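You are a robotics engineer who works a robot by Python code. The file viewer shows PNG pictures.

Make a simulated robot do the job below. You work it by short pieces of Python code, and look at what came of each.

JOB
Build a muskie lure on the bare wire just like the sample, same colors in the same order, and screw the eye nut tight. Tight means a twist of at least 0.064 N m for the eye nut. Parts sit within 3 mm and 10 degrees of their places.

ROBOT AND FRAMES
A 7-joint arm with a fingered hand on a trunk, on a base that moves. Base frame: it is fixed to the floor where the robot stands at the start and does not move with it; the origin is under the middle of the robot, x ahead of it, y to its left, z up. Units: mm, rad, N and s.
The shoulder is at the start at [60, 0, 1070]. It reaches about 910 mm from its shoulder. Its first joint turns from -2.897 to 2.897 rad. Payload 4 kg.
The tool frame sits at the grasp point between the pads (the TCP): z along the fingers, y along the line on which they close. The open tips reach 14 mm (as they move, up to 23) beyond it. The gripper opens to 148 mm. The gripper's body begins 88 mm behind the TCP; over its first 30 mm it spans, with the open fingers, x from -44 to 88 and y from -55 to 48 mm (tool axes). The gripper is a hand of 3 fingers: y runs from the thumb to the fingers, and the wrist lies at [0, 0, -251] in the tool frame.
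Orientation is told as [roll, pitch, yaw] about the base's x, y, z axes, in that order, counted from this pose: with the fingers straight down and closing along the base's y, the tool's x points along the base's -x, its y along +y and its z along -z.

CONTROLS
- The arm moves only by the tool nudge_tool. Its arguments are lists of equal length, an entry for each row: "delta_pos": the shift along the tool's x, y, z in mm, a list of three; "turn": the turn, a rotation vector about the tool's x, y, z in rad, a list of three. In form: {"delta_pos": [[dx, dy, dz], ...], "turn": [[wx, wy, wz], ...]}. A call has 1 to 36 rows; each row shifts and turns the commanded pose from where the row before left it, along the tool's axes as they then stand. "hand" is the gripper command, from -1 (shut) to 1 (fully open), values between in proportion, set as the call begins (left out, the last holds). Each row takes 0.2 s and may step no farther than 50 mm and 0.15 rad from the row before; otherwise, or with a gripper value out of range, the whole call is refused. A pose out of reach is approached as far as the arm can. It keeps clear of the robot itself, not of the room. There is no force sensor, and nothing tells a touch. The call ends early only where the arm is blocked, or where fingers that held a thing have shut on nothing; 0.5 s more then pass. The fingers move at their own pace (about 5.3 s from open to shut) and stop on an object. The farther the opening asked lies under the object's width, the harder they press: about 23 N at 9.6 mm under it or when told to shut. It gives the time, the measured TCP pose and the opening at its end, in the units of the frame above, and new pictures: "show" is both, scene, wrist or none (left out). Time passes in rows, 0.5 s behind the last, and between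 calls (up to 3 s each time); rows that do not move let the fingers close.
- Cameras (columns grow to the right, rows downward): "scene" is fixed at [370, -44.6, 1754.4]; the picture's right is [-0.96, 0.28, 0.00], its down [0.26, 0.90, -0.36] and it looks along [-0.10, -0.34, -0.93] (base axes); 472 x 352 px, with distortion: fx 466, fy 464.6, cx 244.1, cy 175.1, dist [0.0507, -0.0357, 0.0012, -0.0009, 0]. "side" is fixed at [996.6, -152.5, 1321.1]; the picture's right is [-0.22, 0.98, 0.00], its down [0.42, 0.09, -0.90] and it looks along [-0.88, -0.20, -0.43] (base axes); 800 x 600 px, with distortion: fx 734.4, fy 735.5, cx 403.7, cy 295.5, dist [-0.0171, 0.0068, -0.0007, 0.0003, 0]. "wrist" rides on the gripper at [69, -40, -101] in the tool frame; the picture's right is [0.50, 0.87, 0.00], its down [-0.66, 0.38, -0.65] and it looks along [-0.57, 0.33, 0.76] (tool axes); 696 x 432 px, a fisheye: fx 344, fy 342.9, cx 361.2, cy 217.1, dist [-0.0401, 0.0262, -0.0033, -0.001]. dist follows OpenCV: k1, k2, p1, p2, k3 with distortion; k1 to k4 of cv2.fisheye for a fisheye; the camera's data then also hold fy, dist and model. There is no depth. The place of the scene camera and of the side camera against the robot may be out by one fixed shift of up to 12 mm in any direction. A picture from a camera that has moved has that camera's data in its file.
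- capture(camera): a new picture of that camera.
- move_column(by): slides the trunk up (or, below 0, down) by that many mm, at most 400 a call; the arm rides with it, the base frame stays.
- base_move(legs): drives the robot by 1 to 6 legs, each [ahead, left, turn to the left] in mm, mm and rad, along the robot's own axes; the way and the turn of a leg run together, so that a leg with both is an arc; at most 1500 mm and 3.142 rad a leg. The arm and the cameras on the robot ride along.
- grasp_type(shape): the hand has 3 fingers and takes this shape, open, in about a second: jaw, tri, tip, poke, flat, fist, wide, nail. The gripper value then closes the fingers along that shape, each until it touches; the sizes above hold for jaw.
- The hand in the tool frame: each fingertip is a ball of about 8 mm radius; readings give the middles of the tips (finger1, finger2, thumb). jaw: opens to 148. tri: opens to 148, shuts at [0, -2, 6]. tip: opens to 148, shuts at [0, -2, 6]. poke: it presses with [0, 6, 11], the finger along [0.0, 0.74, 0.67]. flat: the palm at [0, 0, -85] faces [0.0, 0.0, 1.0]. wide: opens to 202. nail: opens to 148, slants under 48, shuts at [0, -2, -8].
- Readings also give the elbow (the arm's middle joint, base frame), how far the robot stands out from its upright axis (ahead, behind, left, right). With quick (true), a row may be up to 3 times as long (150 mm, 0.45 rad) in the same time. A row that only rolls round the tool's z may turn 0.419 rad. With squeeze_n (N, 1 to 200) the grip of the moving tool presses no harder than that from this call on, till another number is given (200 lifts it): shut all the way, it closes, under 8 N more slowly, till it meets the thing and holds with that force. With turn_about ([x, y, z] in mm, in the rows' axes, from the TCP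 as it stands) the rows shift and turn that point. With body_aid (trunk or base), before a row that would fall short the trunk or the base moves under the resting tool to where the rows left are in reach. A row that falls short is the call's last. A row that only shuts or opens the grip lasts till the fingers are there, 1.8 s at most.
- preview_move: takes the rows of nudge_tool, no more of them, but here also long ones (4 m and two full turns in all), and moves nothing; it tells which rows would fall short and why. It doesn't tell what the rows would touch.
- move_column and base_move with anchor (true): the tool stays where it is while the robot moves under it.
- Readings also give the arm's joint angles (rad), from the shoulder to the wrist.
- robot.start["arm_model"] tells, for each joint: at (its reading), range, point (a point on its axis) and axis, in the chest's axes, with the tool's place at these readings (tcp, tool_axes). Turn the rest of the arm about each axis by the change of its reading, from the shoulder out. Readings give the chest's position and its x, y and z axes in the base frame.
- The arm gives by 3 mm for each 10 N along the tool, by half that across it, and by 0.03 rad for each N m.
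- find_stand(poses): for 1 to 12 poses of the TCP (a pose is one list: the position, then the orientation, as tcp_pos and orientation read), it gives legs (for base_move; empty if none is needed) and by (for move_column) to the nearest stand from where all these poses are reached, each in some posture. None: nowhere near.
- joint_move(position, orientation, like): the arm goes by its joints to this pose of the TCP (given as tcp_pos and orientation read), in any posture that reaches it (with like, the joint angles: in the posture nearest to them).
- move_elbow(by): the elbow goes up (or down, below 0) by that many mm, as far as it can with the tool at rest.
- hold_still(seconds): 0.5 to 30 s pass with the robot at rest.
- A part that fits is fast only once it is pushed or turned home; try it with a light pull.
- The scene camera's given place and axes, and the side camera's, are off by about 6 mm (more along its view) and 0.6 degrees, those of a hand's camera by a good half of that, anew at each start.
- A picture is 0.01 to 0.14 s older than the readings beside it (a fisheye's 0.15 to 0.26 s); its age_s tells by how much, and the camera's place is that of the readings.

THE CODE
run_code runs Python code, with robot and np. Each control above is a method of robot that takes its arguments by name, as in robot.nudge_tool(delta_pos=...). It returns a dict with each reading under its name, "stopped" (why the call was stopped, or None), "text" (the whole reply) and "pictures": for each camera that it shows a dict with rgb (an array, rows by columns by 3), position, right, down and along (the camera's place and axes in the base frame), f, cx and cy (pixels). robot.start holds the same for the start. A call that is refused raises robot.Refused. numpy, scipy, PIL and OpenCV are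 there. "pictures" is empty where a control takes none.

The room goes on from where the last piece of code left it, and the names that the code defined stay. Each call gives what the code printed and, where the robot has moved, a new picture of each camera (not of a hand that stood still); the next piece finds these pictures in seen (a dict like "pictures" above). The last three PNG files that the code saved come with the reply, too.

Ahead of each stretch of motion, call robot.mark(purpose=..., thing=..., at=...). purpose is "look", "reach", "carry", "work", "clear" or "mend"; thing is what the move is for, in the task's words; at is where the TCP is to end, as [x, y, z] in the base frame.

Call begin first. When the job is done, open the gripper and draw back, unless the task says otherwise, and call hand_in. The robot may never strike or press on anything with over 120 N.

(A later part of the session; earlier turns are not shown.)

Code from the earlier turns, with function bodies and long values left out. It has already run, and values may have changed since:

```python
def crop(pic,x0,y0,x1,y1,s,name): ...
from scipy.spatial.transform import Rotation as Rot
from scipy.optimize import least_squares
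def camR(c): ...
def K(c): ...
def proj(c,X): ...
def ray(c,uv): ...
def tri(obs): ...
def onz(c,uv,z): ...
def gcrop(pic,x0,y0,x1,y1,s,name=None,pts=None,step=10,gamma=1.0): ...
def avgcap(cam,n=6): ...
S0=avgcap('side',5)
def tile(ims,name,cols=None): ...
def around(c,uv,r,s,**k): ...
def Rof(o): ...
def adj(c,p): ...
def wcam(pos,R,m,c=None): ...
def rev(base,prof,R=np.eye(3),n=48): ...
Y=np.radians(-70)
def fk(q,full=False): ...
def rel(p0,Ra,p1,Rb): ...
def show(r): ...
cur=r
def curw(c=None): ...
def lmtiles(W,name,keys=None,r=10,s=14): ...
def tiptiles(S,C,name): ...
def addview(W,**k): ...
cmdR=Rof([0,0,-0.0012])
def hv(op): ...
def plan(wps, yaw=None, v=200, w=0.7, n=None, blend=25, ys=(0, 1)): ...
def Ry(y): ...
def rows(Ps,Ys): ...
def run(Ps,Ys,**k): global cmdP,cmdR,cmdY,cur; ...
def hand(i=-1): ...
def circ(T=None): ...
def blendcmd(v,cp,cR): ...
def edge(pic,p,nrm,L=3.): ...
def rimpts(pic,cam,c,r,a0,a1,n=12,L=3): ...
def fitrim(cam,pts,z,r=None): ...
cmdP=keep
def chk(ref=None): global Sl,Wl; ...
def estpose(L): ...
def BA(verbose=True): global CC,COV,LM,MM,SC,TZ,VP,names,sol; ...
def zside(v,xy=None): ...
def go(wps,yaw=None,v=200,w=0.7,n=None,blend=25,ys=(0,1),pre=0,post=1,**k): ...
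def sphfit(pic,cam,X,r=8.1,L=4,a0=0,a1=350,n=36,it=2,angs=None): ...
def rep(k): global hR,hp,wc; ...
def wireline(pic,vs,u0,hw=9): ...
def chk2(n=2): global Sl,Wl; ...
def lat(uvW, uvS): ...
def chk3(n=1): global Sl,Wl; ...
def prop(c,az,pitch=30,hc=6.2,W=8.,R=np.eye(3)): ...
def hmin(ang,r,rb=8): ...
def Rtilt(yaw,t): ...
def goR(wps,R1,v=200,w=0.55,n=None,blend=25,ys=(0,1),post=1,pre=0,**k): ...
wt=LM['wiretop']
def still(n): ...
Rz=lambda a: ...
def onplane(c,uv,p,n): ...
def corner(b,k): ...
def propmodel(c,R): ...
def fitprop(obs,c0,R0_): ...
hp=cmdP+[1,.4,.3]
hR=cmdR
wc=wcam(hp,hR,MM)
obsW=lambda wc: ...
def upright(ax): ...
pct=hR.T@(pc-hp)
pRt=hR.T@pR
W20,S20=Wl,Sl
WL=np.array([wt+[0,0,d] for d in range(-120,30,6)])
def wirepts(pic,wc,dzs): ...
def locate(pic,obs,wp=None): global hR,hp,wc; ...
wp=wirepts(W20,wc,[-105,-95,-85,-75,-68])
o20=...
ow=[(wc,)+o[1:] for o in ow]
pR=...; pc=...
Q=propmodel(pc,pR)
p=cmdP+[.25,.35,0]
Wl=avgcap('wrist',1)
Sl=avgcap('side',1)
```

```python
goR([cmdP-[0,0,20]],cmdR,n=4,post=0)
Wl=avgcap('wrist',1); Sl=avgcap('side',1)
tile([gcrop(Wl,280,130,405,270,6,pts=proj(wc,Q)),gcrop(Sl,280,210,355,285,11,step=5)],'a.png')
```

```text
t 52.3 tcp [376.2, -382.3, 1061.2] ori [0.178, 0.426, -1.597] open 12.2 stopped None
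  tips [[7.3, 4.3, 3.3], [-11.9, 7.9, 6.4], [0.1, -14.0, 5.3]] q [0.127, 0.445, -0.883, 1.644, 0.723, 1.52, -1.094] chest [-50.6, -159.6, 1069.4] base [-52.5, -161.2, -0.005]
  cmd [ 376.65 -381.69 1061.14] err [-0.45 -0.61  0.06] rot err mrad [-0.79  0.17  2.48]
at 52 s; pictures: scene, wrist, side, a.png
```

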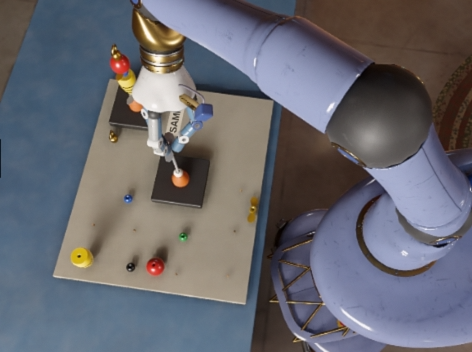

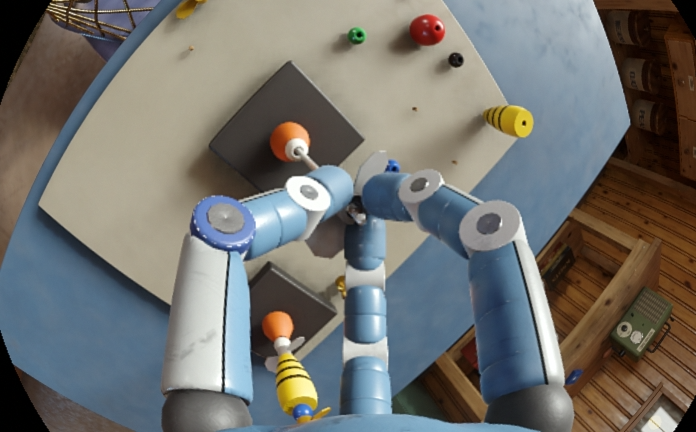

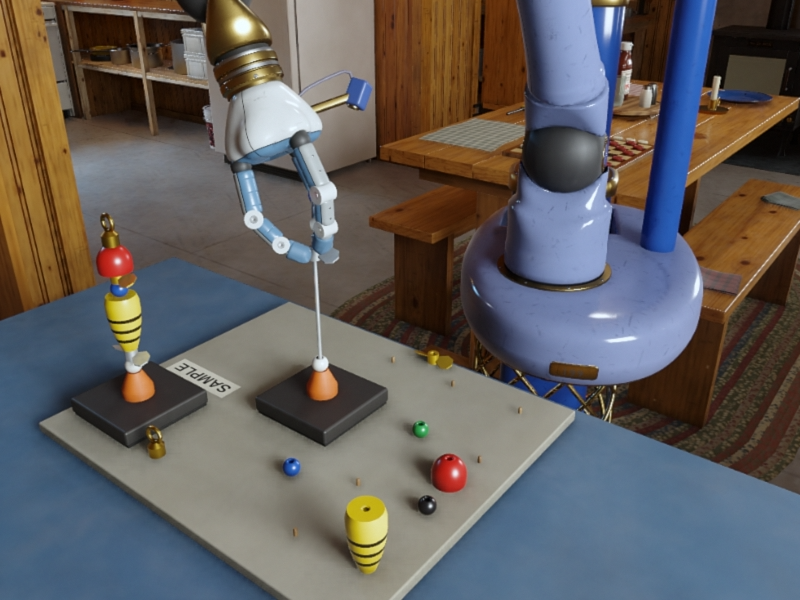

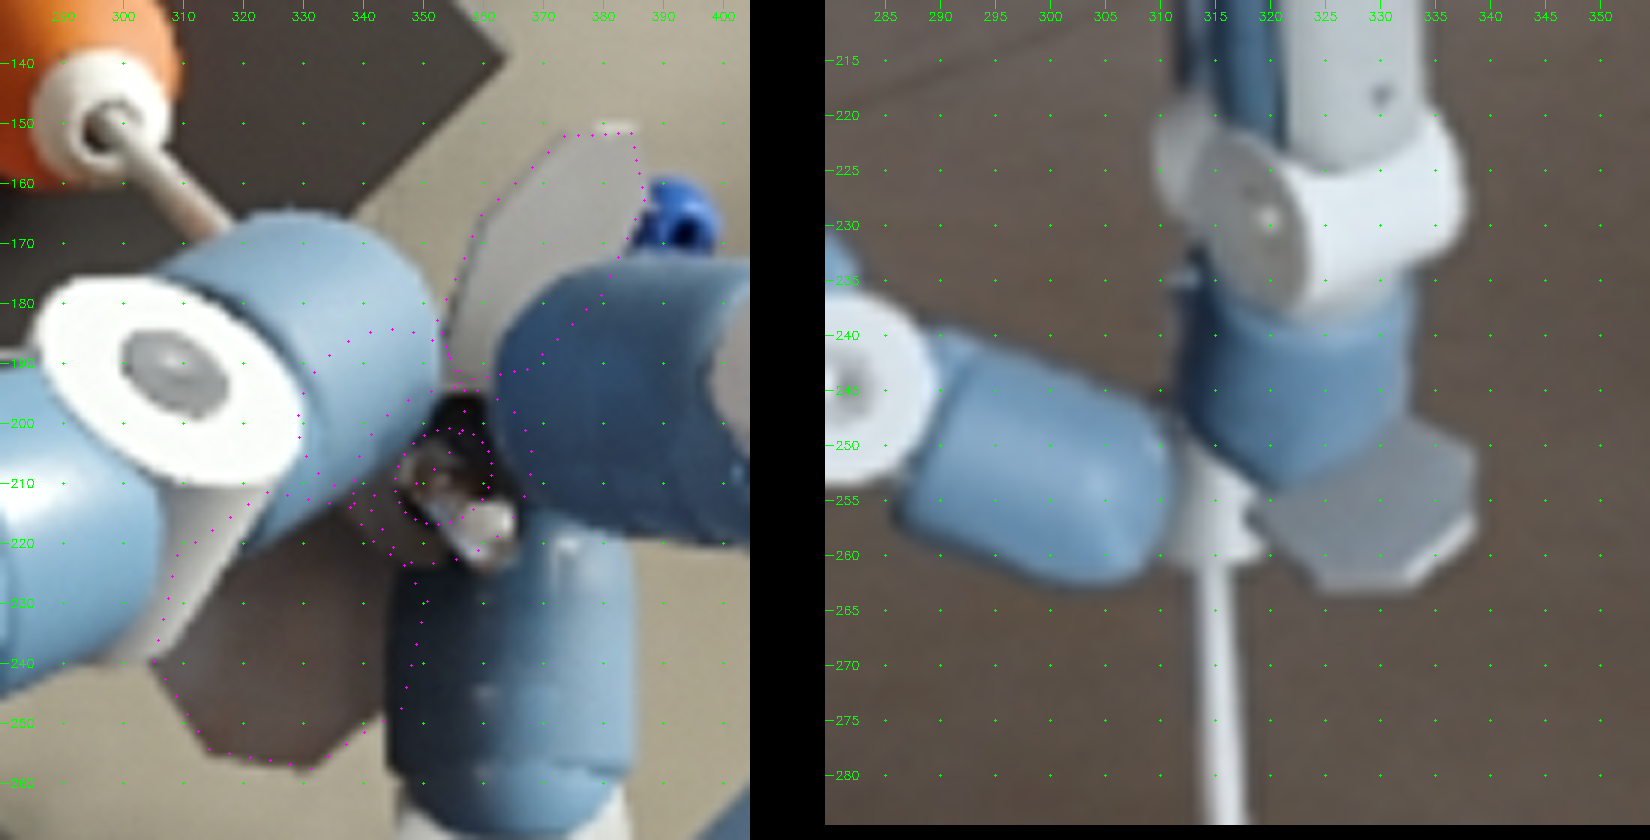

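```python
goR([cmdP-[0,0,42]],cmdR,n=4,post=0)
robot.mark(purpose='clear',thing='silver prop',at=cmdP.round(1).tolist())
run(*still(1),hand=hv(46),squeeze_n=10)
Sl=avgcap('side',1); gcrop(Sl,250,190,385,420,4,'b.png')
```

```text
t 53.4 tcp [376.8, -380.2, 1019.6] ori [0.178, 0.426, -1.597] open 12.1 stopped None
  tips [[7.3, 4.3, 3.3], [-12.7, 7.4, 5.6], [0.1, -14.0, 5.3]] q [0.127, 0.497, -0.878, 1.723, 0.771, 1.438, -1.173] chest [-50.5, -159.7, 1069.9] base [-52.5, -161.2, -0.005]
  cmd [ 376.65 -381.69 1019.14] err [0.15 1.49 0.46] rot err mrad [-0.79  0.17  2.48]
t 54.8 tcp [376.6, -379.9, 1019.8] ori [0.178, 0.426, -1.597] open 45.6 stopped None
  tips [[25.2, 14.4, 5.9], [-26.7, 16.1, 6.5], [0.5, -30.7, 6.5]] q [0.126, 0.497, -0.88, 1.723, 0.77, 1.438, -1.171] chest [-50.6, -159.6, 1069.9] base [-52.5, -161.2, -0.005]
  cmd [ 376.65 -381.69 1019.14] err [-0.05  1.79  0.66] rot err mrad [-0.79  0.17  2.48]
at 55 s; pictures: scene, wrist, side, b.png
```

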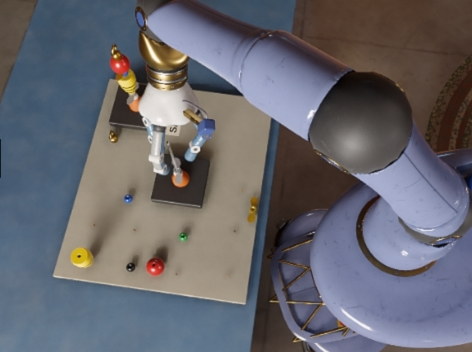

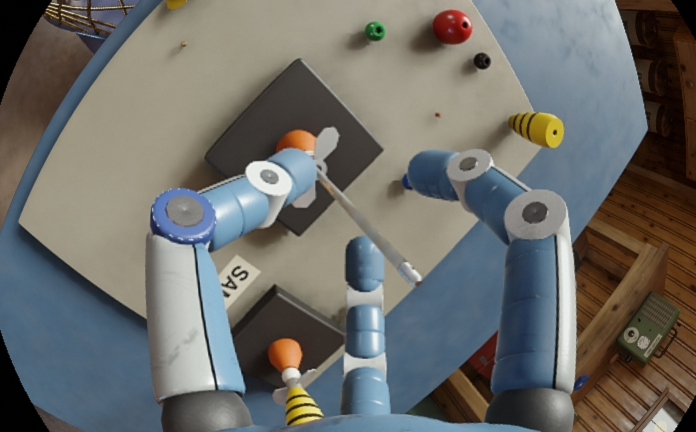

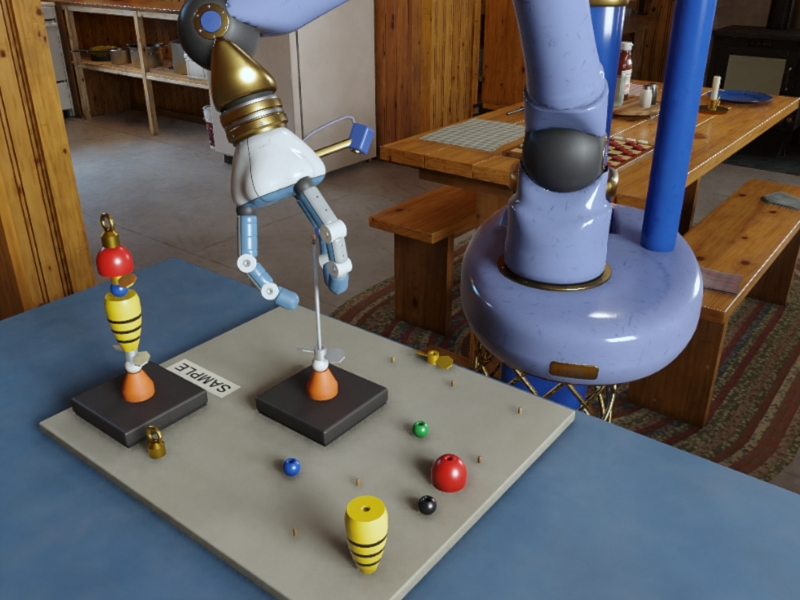

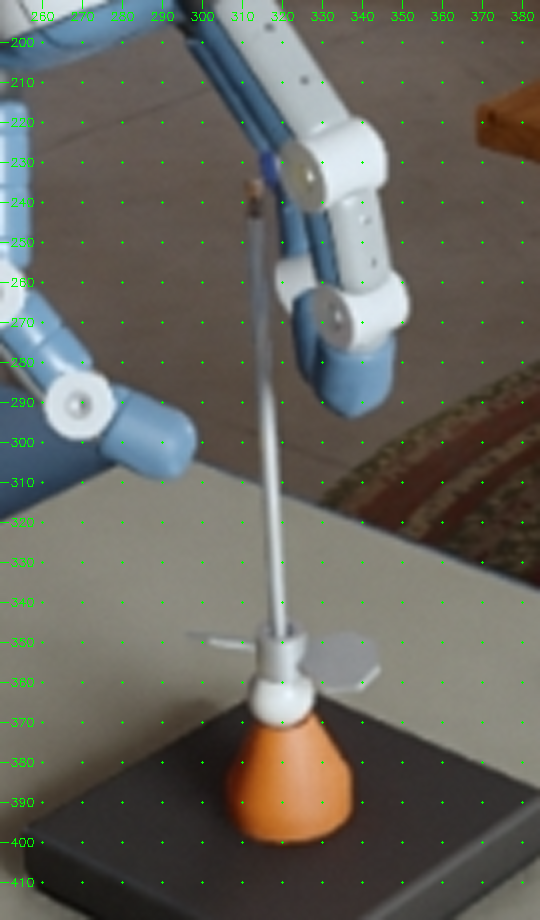

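```python
W21=avgcap('wrist',1)
w2=wcam(*hand(2),MM)
sb,e=tri([(SC,(118.6,287.8)),(w2,(405.5,398)),(wcam(*hand(0),MM),(53,271.5))]); print(sb,e)
sx=sb[:2]
for nm,v in [('nut top',213),('nut bottom',244),('head bottom',270),('body top',294.5),('body bottom',349.5),('white',364)]: print(nm,zside(v,sx))
print('mine: hub top',zside(347),'white',zside(363))
ims=[]
for az in (35,45,55):
    Q=np.r_[propmodel([*sx,946.5],Rz(az)),propmodel([*sx,1033],Rz(az))]
    ims.append(gcrop(S0,90,255,160,380,6,pts=proj(SC,Q)))
for az in (35,45,55):
    Q=np.r_[propmodel([*sx,946.5],Rz(az)),propmodel([*sx,1033],Rz(az))]
    ims.append(gcrop(W20,245,295,330,420,5,pts=proj(wc,Q)))
tile(ims,'a.png',3)
```

```text
[ 420.51 -569.53 1013.39] [0.1, 0.9, 0.9]
nut top 1089.9999999997908
nut bottom 1059.1499999998189
head bottom 1032.3499999998432
body top 1006.2999999998669
body bottom 944.5499999999231
white 927.4999999999386
mine: hub top 945.8999999999219 white 927.049999999939
at 55 s; pictures: a.png
```

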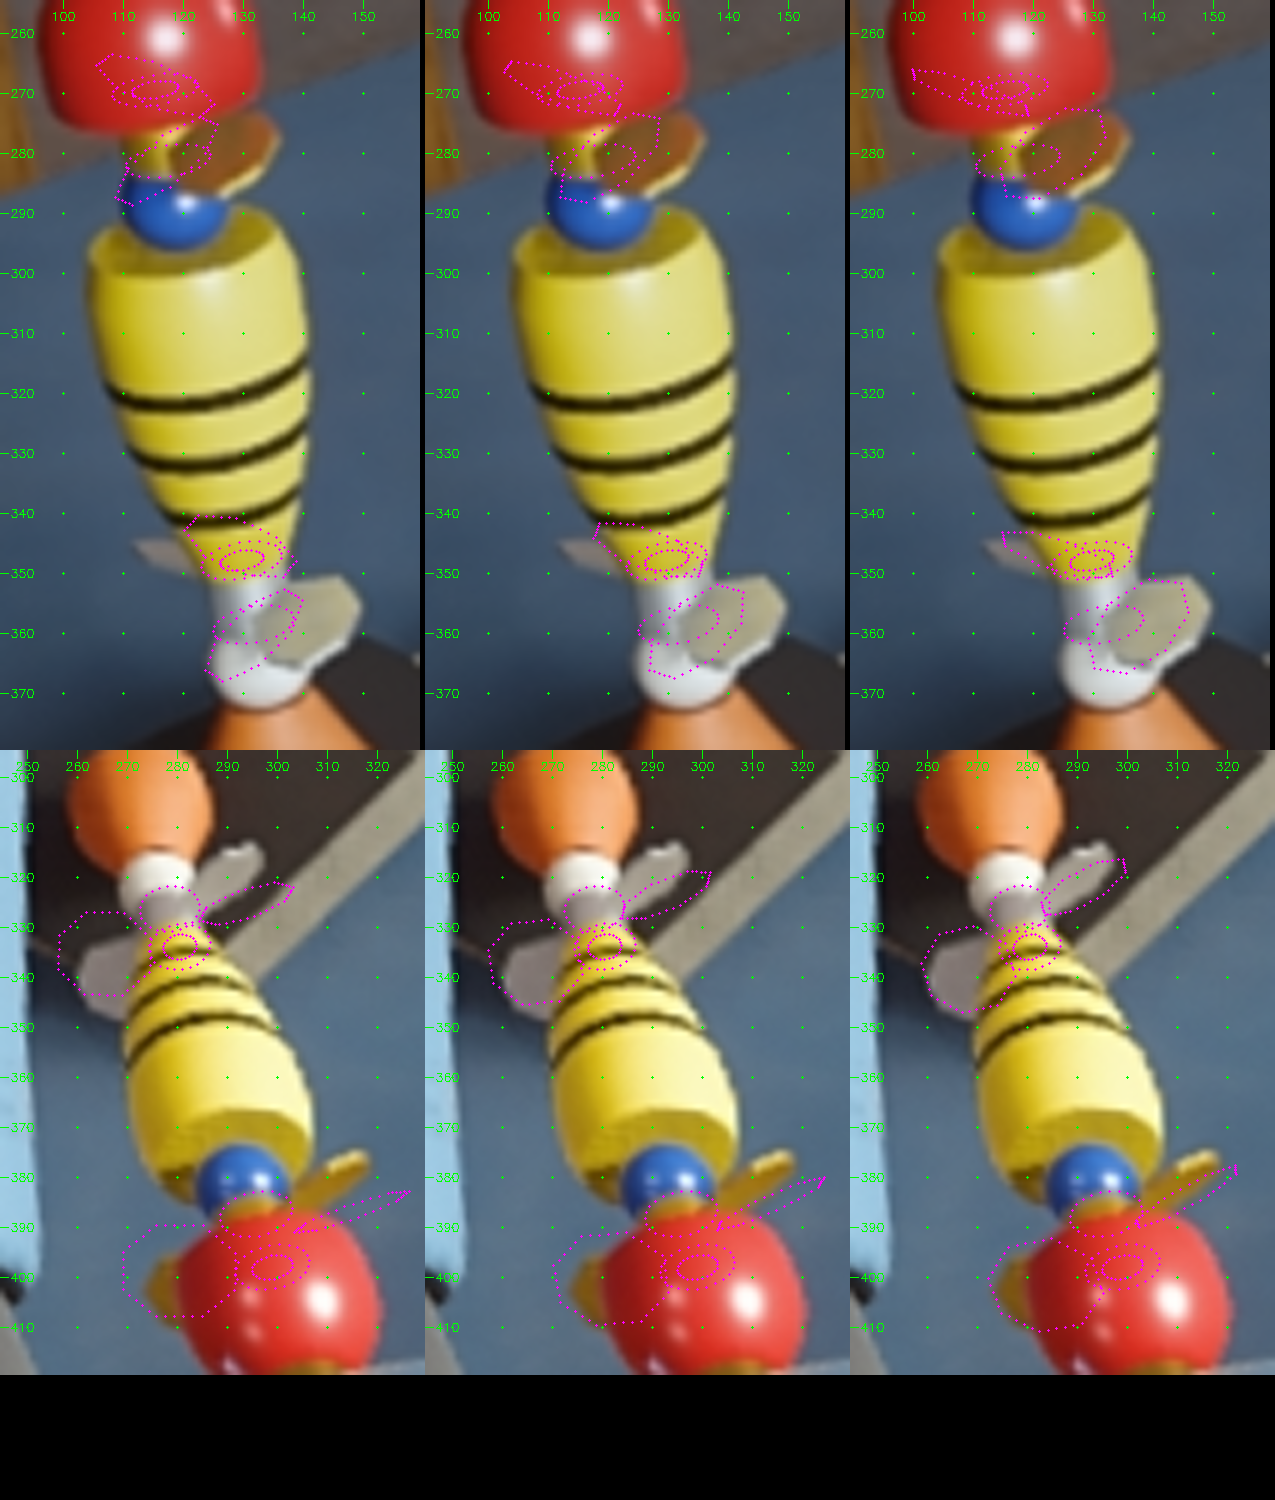

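```python
w=wcam(cmdP+[.3,.8,0],cmdR,MM)
tile([gcrop(Sl,290,335,355,375,10,pts=proj(SC,propmodel([*wt[:2],946],Rz(az)))) for az in (65,75)]+[gcrop(W21,280,115,360,220,7,pts=proj(w,propmodel([*wt[:2],946],Rz(az)))) for az in (65,75)],'c.png',2)
y=LM['yellowtop']; print(y)
robot.mark(purpose='reach',thing='yellow body',at=[round(y[0],1),round(y[1],1),923])
cmdY=Y
goR([cmdP+[-2,-2,108],[480,-335,1115],[y[0]-.3,y[1]-.6,1000],[y[0]-.3,y[1]-.6,952]],Ry(Y),v=190,blend=[25,50,25],ys=(.25,.85),post=2)
W22=avgcap('wrist',2); S22=avgcap('side',1)
lmtiles(W22,'a.png',keys=['p1','p2','p3','p4','p5','p6','blue','green','black','yellowtop','redtop','c4','l1','l3'],r=22,s=7)
```

```text
[ 577.16 -279.67  931.82]
t 58.1 tcp [576.9, -278.9, 951.0] ori [0.0, 0.005, -1.22] open 46.3 stopped None
  tips [[26.6, 15.6, 5.6], [-26.7, 16.1, 6.5], [0.5, -30.7, 6.5]] q [-0.176, 0.901, -0.759, 1.145, 0.595, 1.309, -0.883] chest [-50.6, -159.6, 1069.8] base [-52.5, -161.2, -0.005]
  cmd [ 576.86 -280.27  952.  ] err [ 0.04  1.37 -1.  ] rot err mrad [4.7  1.71 1.73]
at 58 s; pictures: scene, wrist, side, c.png, a.png
```

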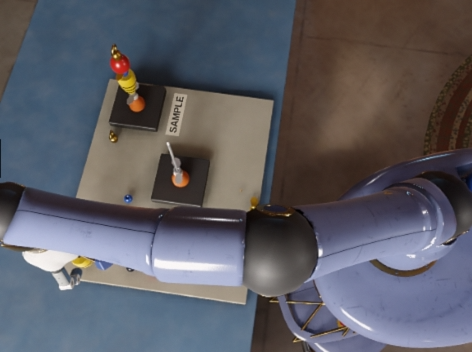

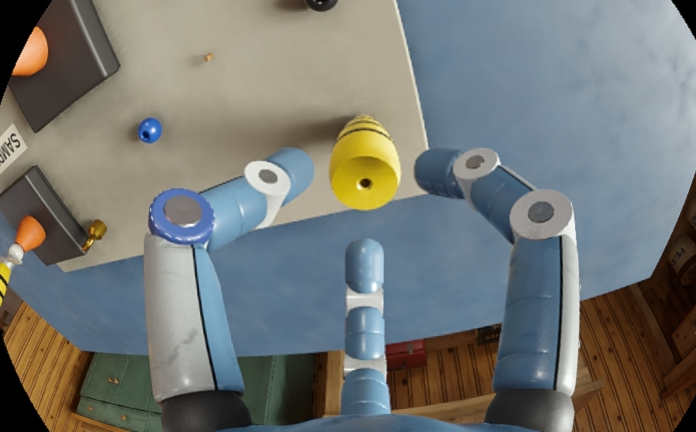

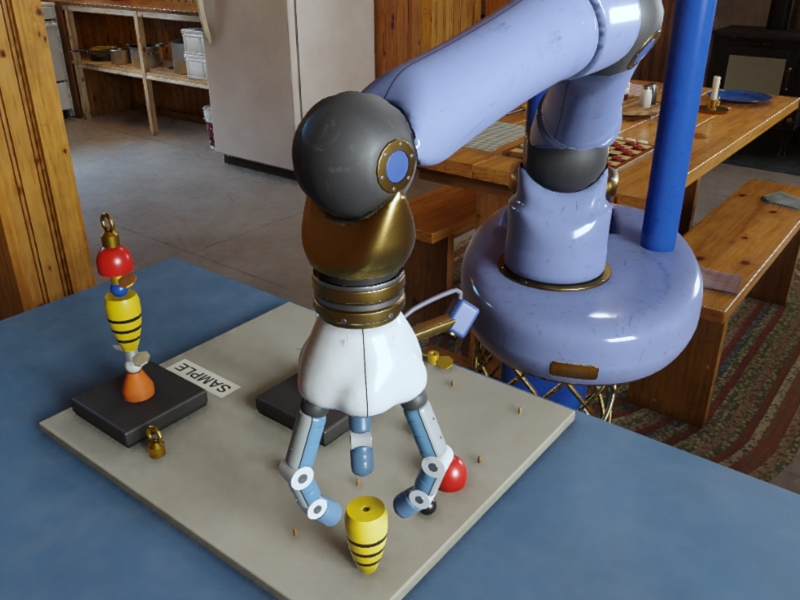

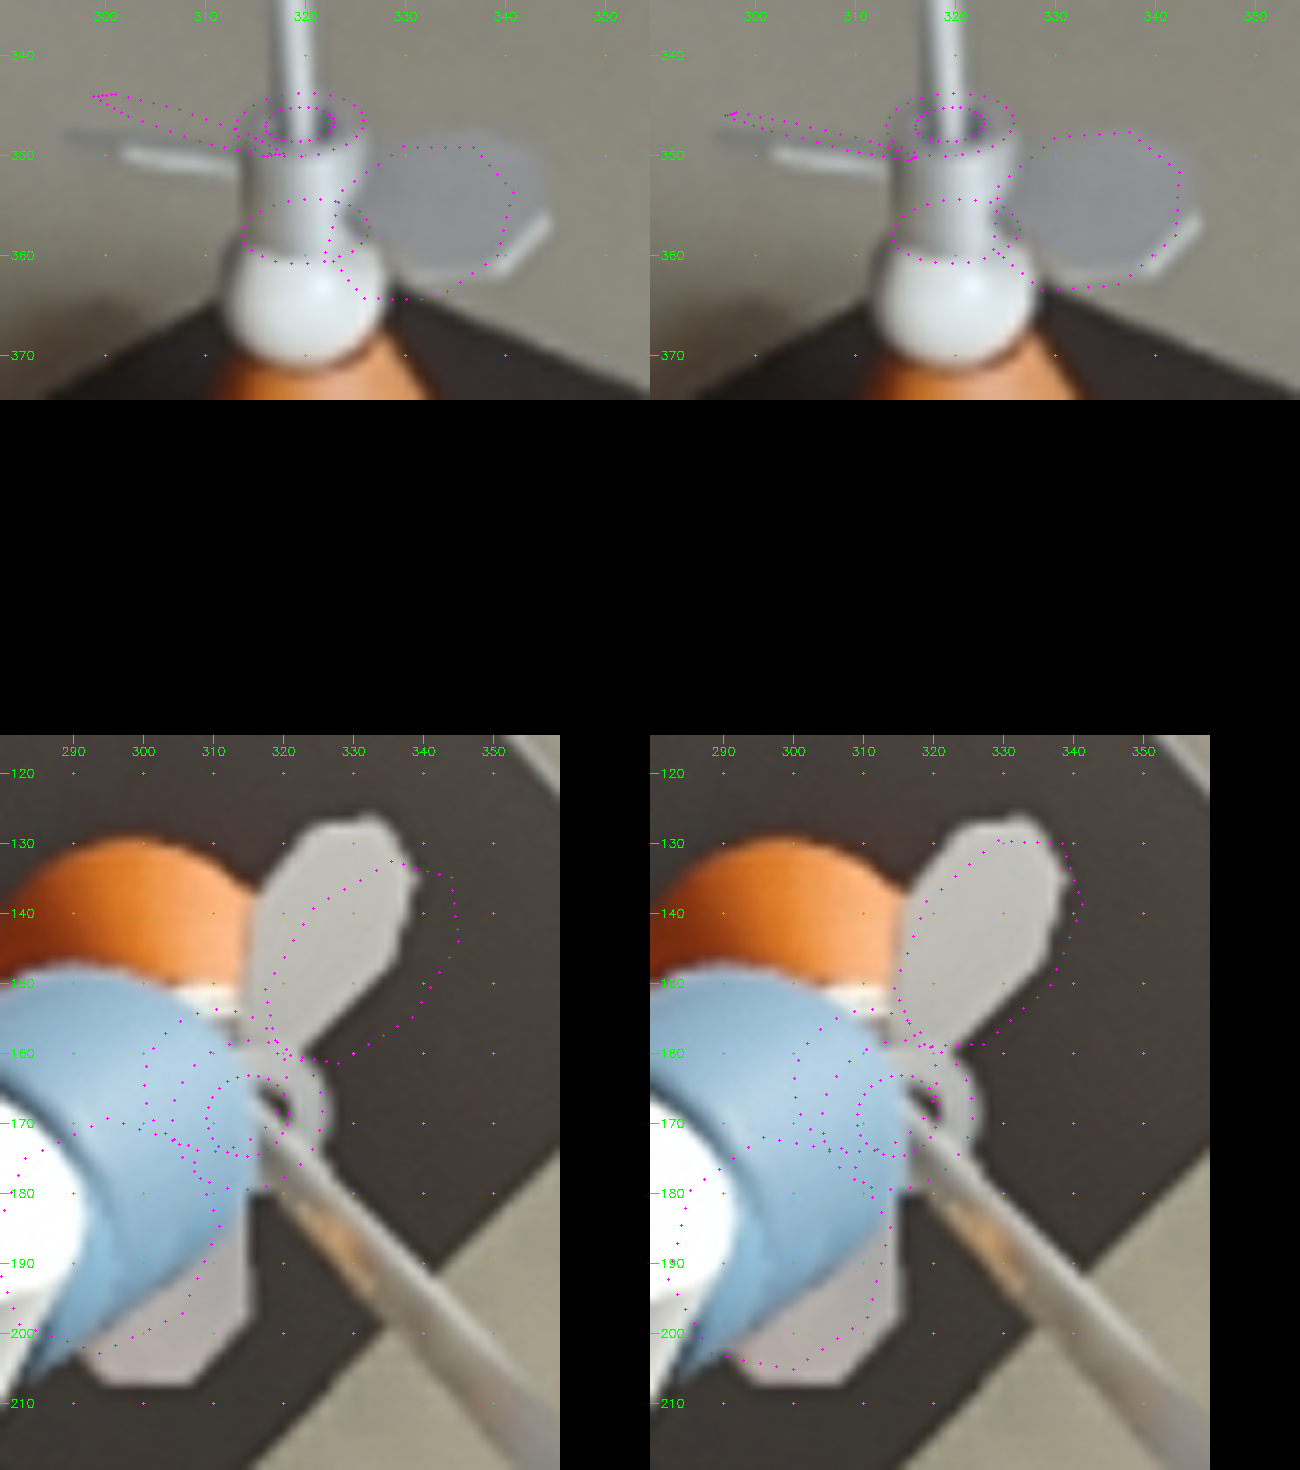

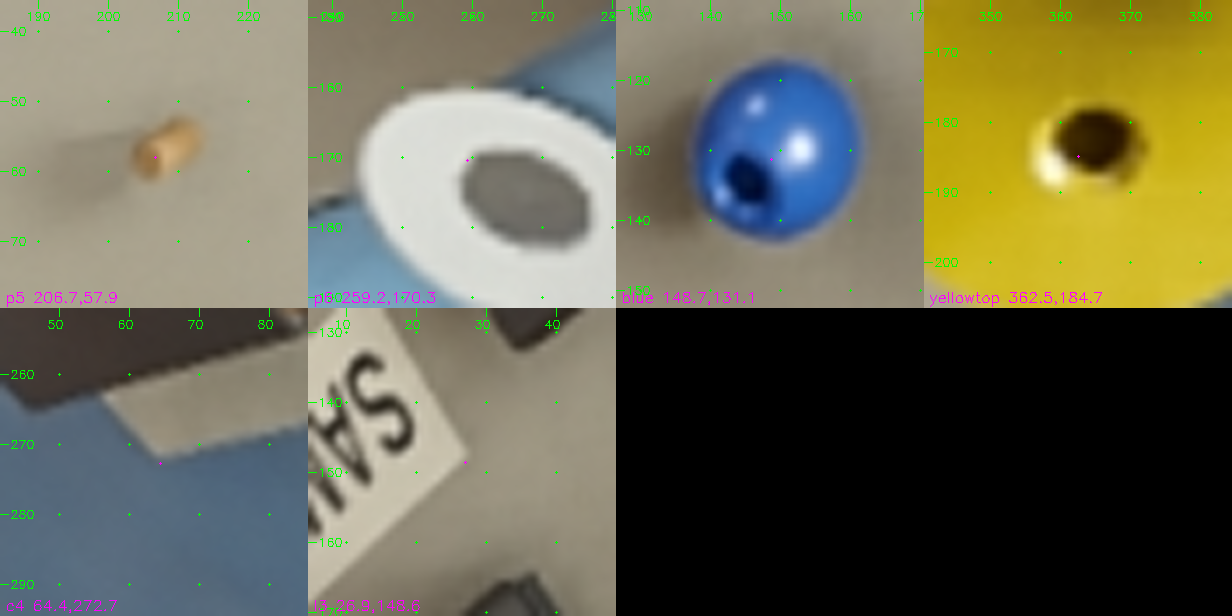

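```python
locate(W22,{'p5':(208.3,56.7),'blue':(149.5,130),'yellowtop':(364.2,183.6),'c4':(64.3,272.6),'l3':(27.6,147.6)})
d=y-hp; print(d)
assert np.abs(d[:2]).max()<2
goR([[cmdP[0]+d[0],cmdP[1]+d[1],cmdP[2]+d[2]-8.5]],cmdR,n=3,post=1,hand=hv(41))
W23=avgcap('wrist',1); S23=avgcap('side',1)
w=wcam(np.zeros(3),np.eye(3),MM); print(proj(w,[0,0,-8.5]))
tile([gcrop(W23,290,110,440,280,4,pts=proj(w,rev([0,0,-8.5],[(0,14),(0,3.5)]))),gcrop(S23,315,470,415,590,6,pts=proj(SC,y))],'a.png')
```

```text
hand [ 576.72 -279.77  951.3 ] -cmd [-0.14  0.51 -0.7 ] rot [4.35 1.58 2.18] res 1.4499356621090025
[  0.44   0.09 -19.48]
t 59.1 tcp [578.1, -279.2, 925.4] ori [-0.002, 0.005, -1.222] open 39.2 stopped None
  tips [[20.9, 11.5, 5.1], [-20.1, 12.2, 4.5], [0.3, -26.9, 5.8]] q [-0.188, 0.939, -0.773, 1.178, 0.635, 1.26, -0.908] chest [-50.5, -159.5, 1069.7] base [-52.5, -161.2, -0.005]
  cmd [ 577.3  -280.18  924.02] err [0.8  0.98 1.38] rot err mrad [ 4.01  3.59 -0.26]
[[364.26 226.  ]]
at 59 s; pictures: scene, wrist, side, a.png
```

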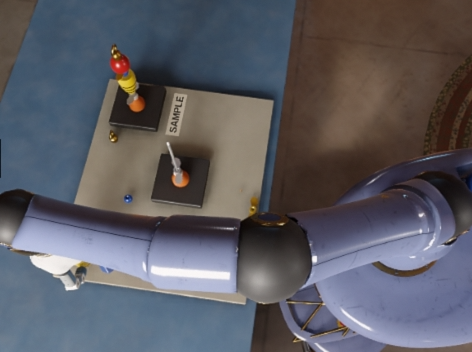

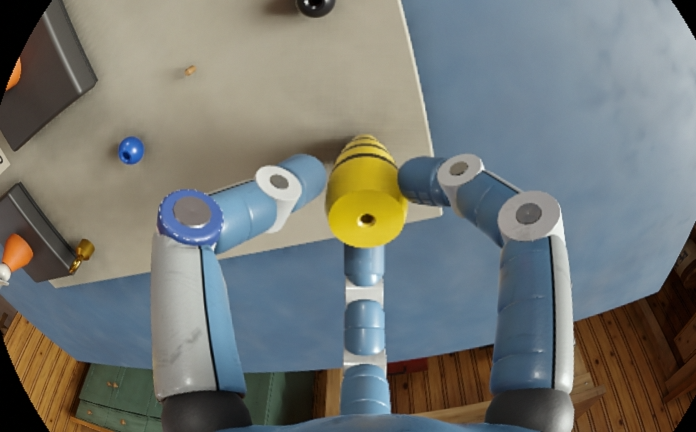

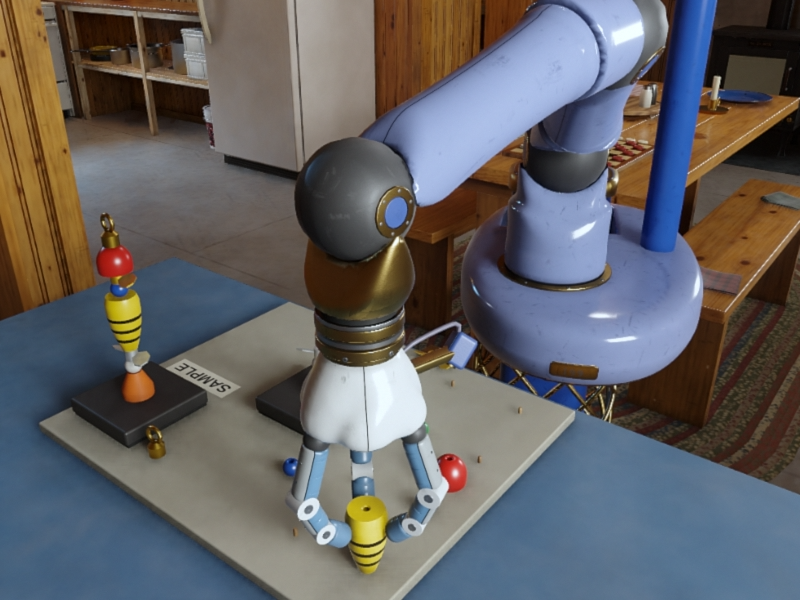

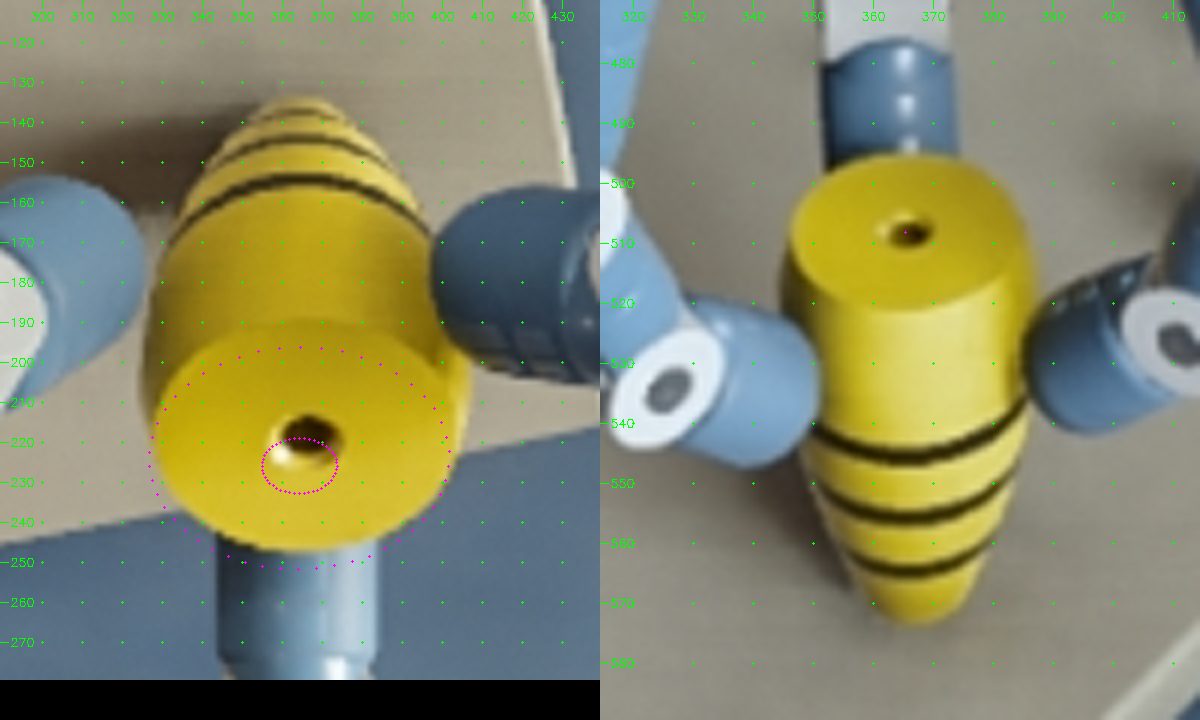

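```python
run(*still(2),hand=hv(22),squeeze_n=7.5)
print(circ()); assert 19<circ()[1]<25
robot.mark(purpose='carry',thing='yellow body',at=[374.5,-383.8,1000])
tg=[374.4,-383.9,1132]
goR([cmdP+[0,0,70],[470,-335,1158],[tg[0],tg[1],1156],tg],cmdR,v=170,blend=[35,50,15],post=2)
print(circ())
W24=avgcap('wrist',2); S24=avgcap('side',2)
WL=np.array([wt+[0,0,d] for d in range(-120,90,6)])
tile([gcrop(W24,310,100,420,260,7,step=5),gcrop(S24,280,145,345,250,11,step=5,pts=proj(SC,WL))],'a.png')
lmtiles(W24,'b.png',keys=['p1','p2','p3','p4','p5','p6','blue','green','black','redtop','goldtop','wiretop','c2','l1','l2','l3','l4'],r=12,s=11)
```

```text
t 60.6 tcp [578.2, -279.2, 925.6] ori [0.0, 0.005, -1.22] open 28.6 stopped None
  tips [[18.7, 10.5, 4.7], [-17.7, 9.9, 5.4], [-0.7, -22.2, 5.1]] q [-0.19, 0.939, -0.773, 1.18, 0.635, 1.26, -0.908] chest [-50.5, -159.6, 1069.7] base [-52.5, -161.2, -0.005]
  cmd [ 577.3  -280.18  924.02] err [0.9  0.98 1.58] rot err mrad [4.7  1.71 1.73]
(array([ 0.68, -0.92]), np.float64(21.32900864908994))
t 64.1 tcp [374.4, -384.3, 1132.0] ori [0.0, 0.005, -1.22] open 28.6 stopped None
  tips [[17.7, 9.3, 5.2], [-16.8, 10.7, 4.8], [-0.7, -22.2, 5.1]] q [-0.223, 0.312, -0.993, 1.513, 0.264, 1.461, -1.129] chest [-49.2, -161.0, 1069.9] base [-52.5, -161.2, -0.005]
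  cmd [ 374.4 -383.9 1132. ] err [ 0.  -0.4  0. ] rot err mrad [4.7  1.71 1.73]
(array([-0.02, -1.48]), np.float64(20.73553526978376))
at 64 s; pictures: scene, wrist, side, a.png, b.png
```

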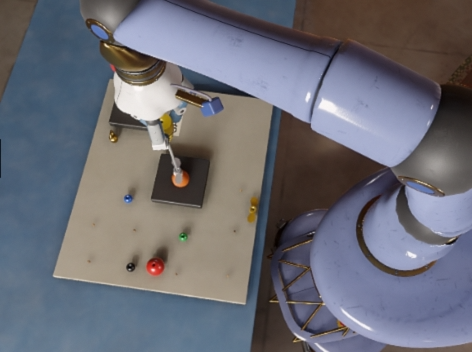

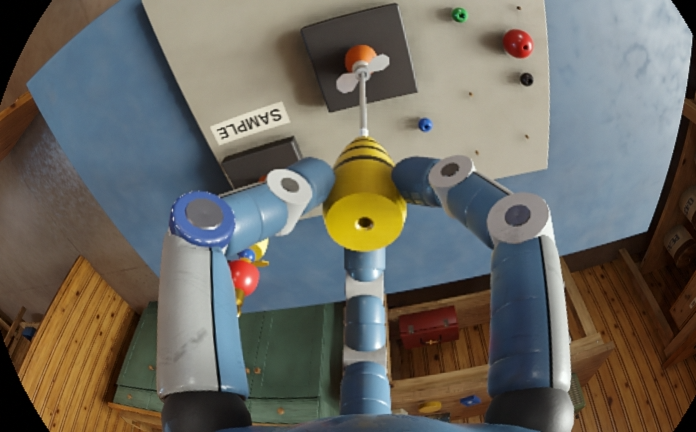

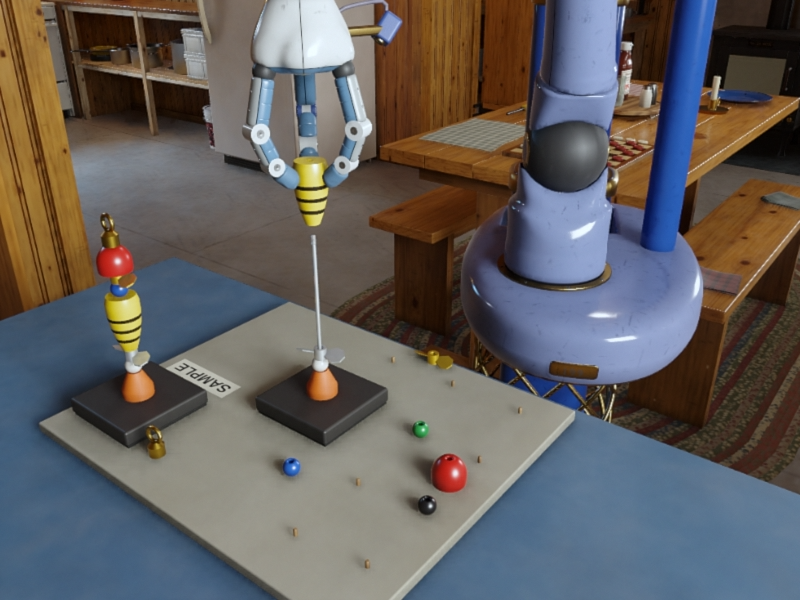

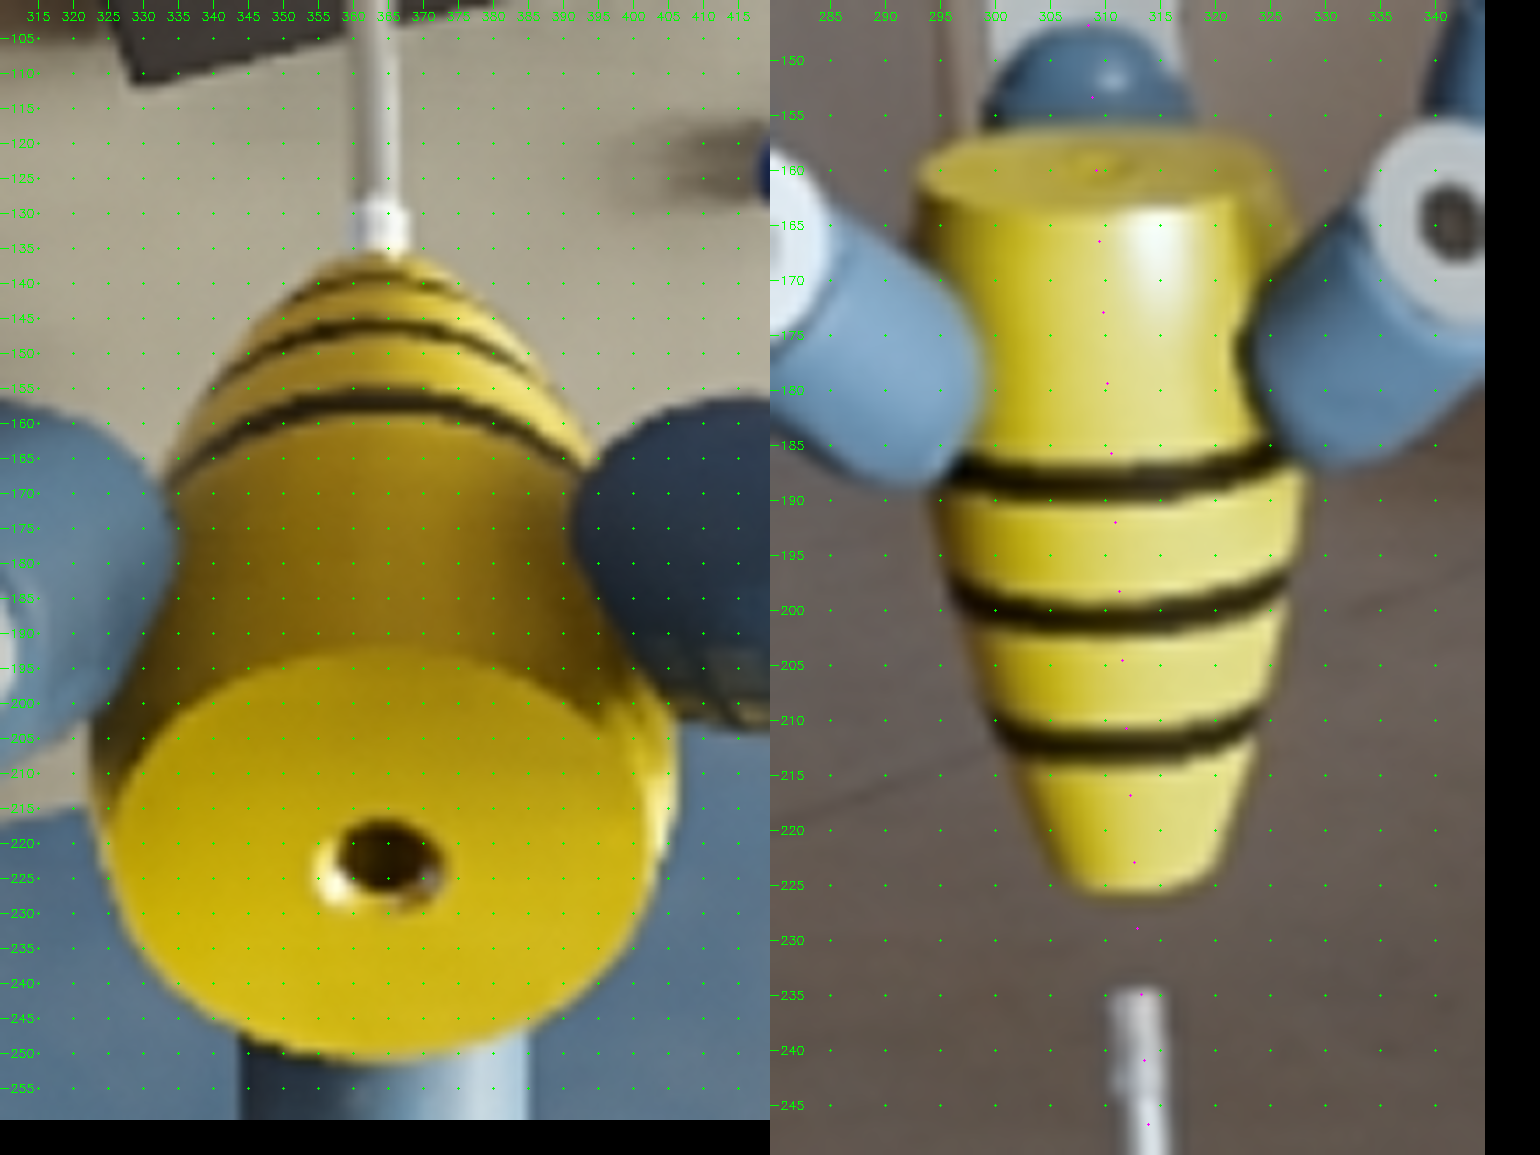

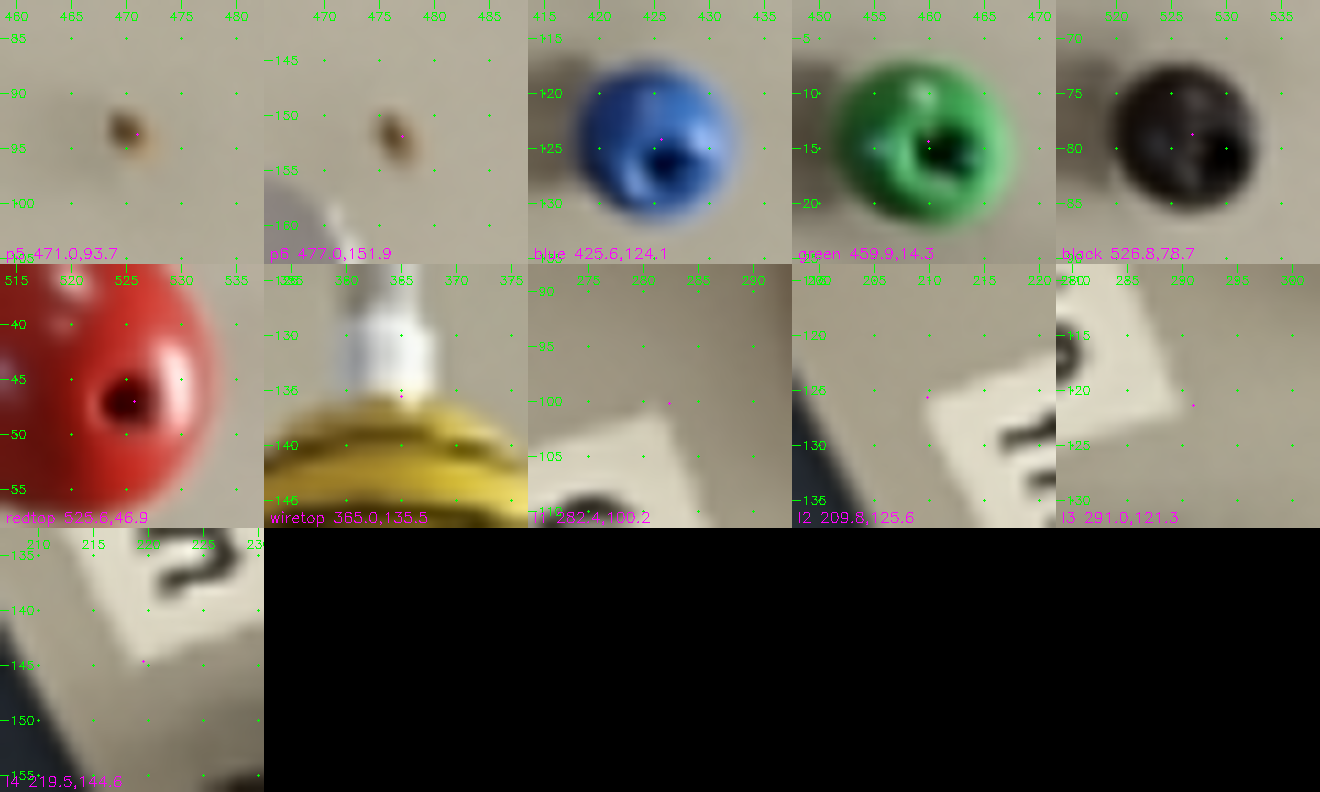

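```python
def zerr():
    p,R=fk(cur['joint angles']); return ((p[2]+cur['chest position'][2]+.3)+cur['tcp_pos'][2])/2-cmdP[2]
p=cmdP+[-.1,0,0]
run([p-[0,0,d] for d in (4,8,10.5,12.5,14.5,16.5)],[cmdR]*6); print(zerr())
Wl=avgcap('wrist',1); Sl=avgcap('side',1)
tile([gcrop(Wl,310,100,420,260,6,step=5),gcrop(Sl,280,160,345,265,9,step=5,pts=proj(SC,WL))],'a.png')
```

```text
t 65.6 tcp [373.7, -383.6, 1116.3] ori [0.0, 0.005, -1.22] open 28.7 stopped None
  tips [[18.6, 10.6, 5.8], [-17.5, 10.1, 5.4], [-0.7, -22.2, 5.1]] q [-0.225, 0.314, -0.986, 1.562, 0.265, 1.412, -1.134] chest [-49.3, -161.0, 1069.9] base [-52.5, -161.2, -0.005]
  cmd [ 374.3 -383.9 1115.5] err [-0.6  0.3  0.8] rot err mrad [4.7  1.71 1.73]
0.6085091073196054
at 66 s; pictures: scene, wrist, side, a.png
```

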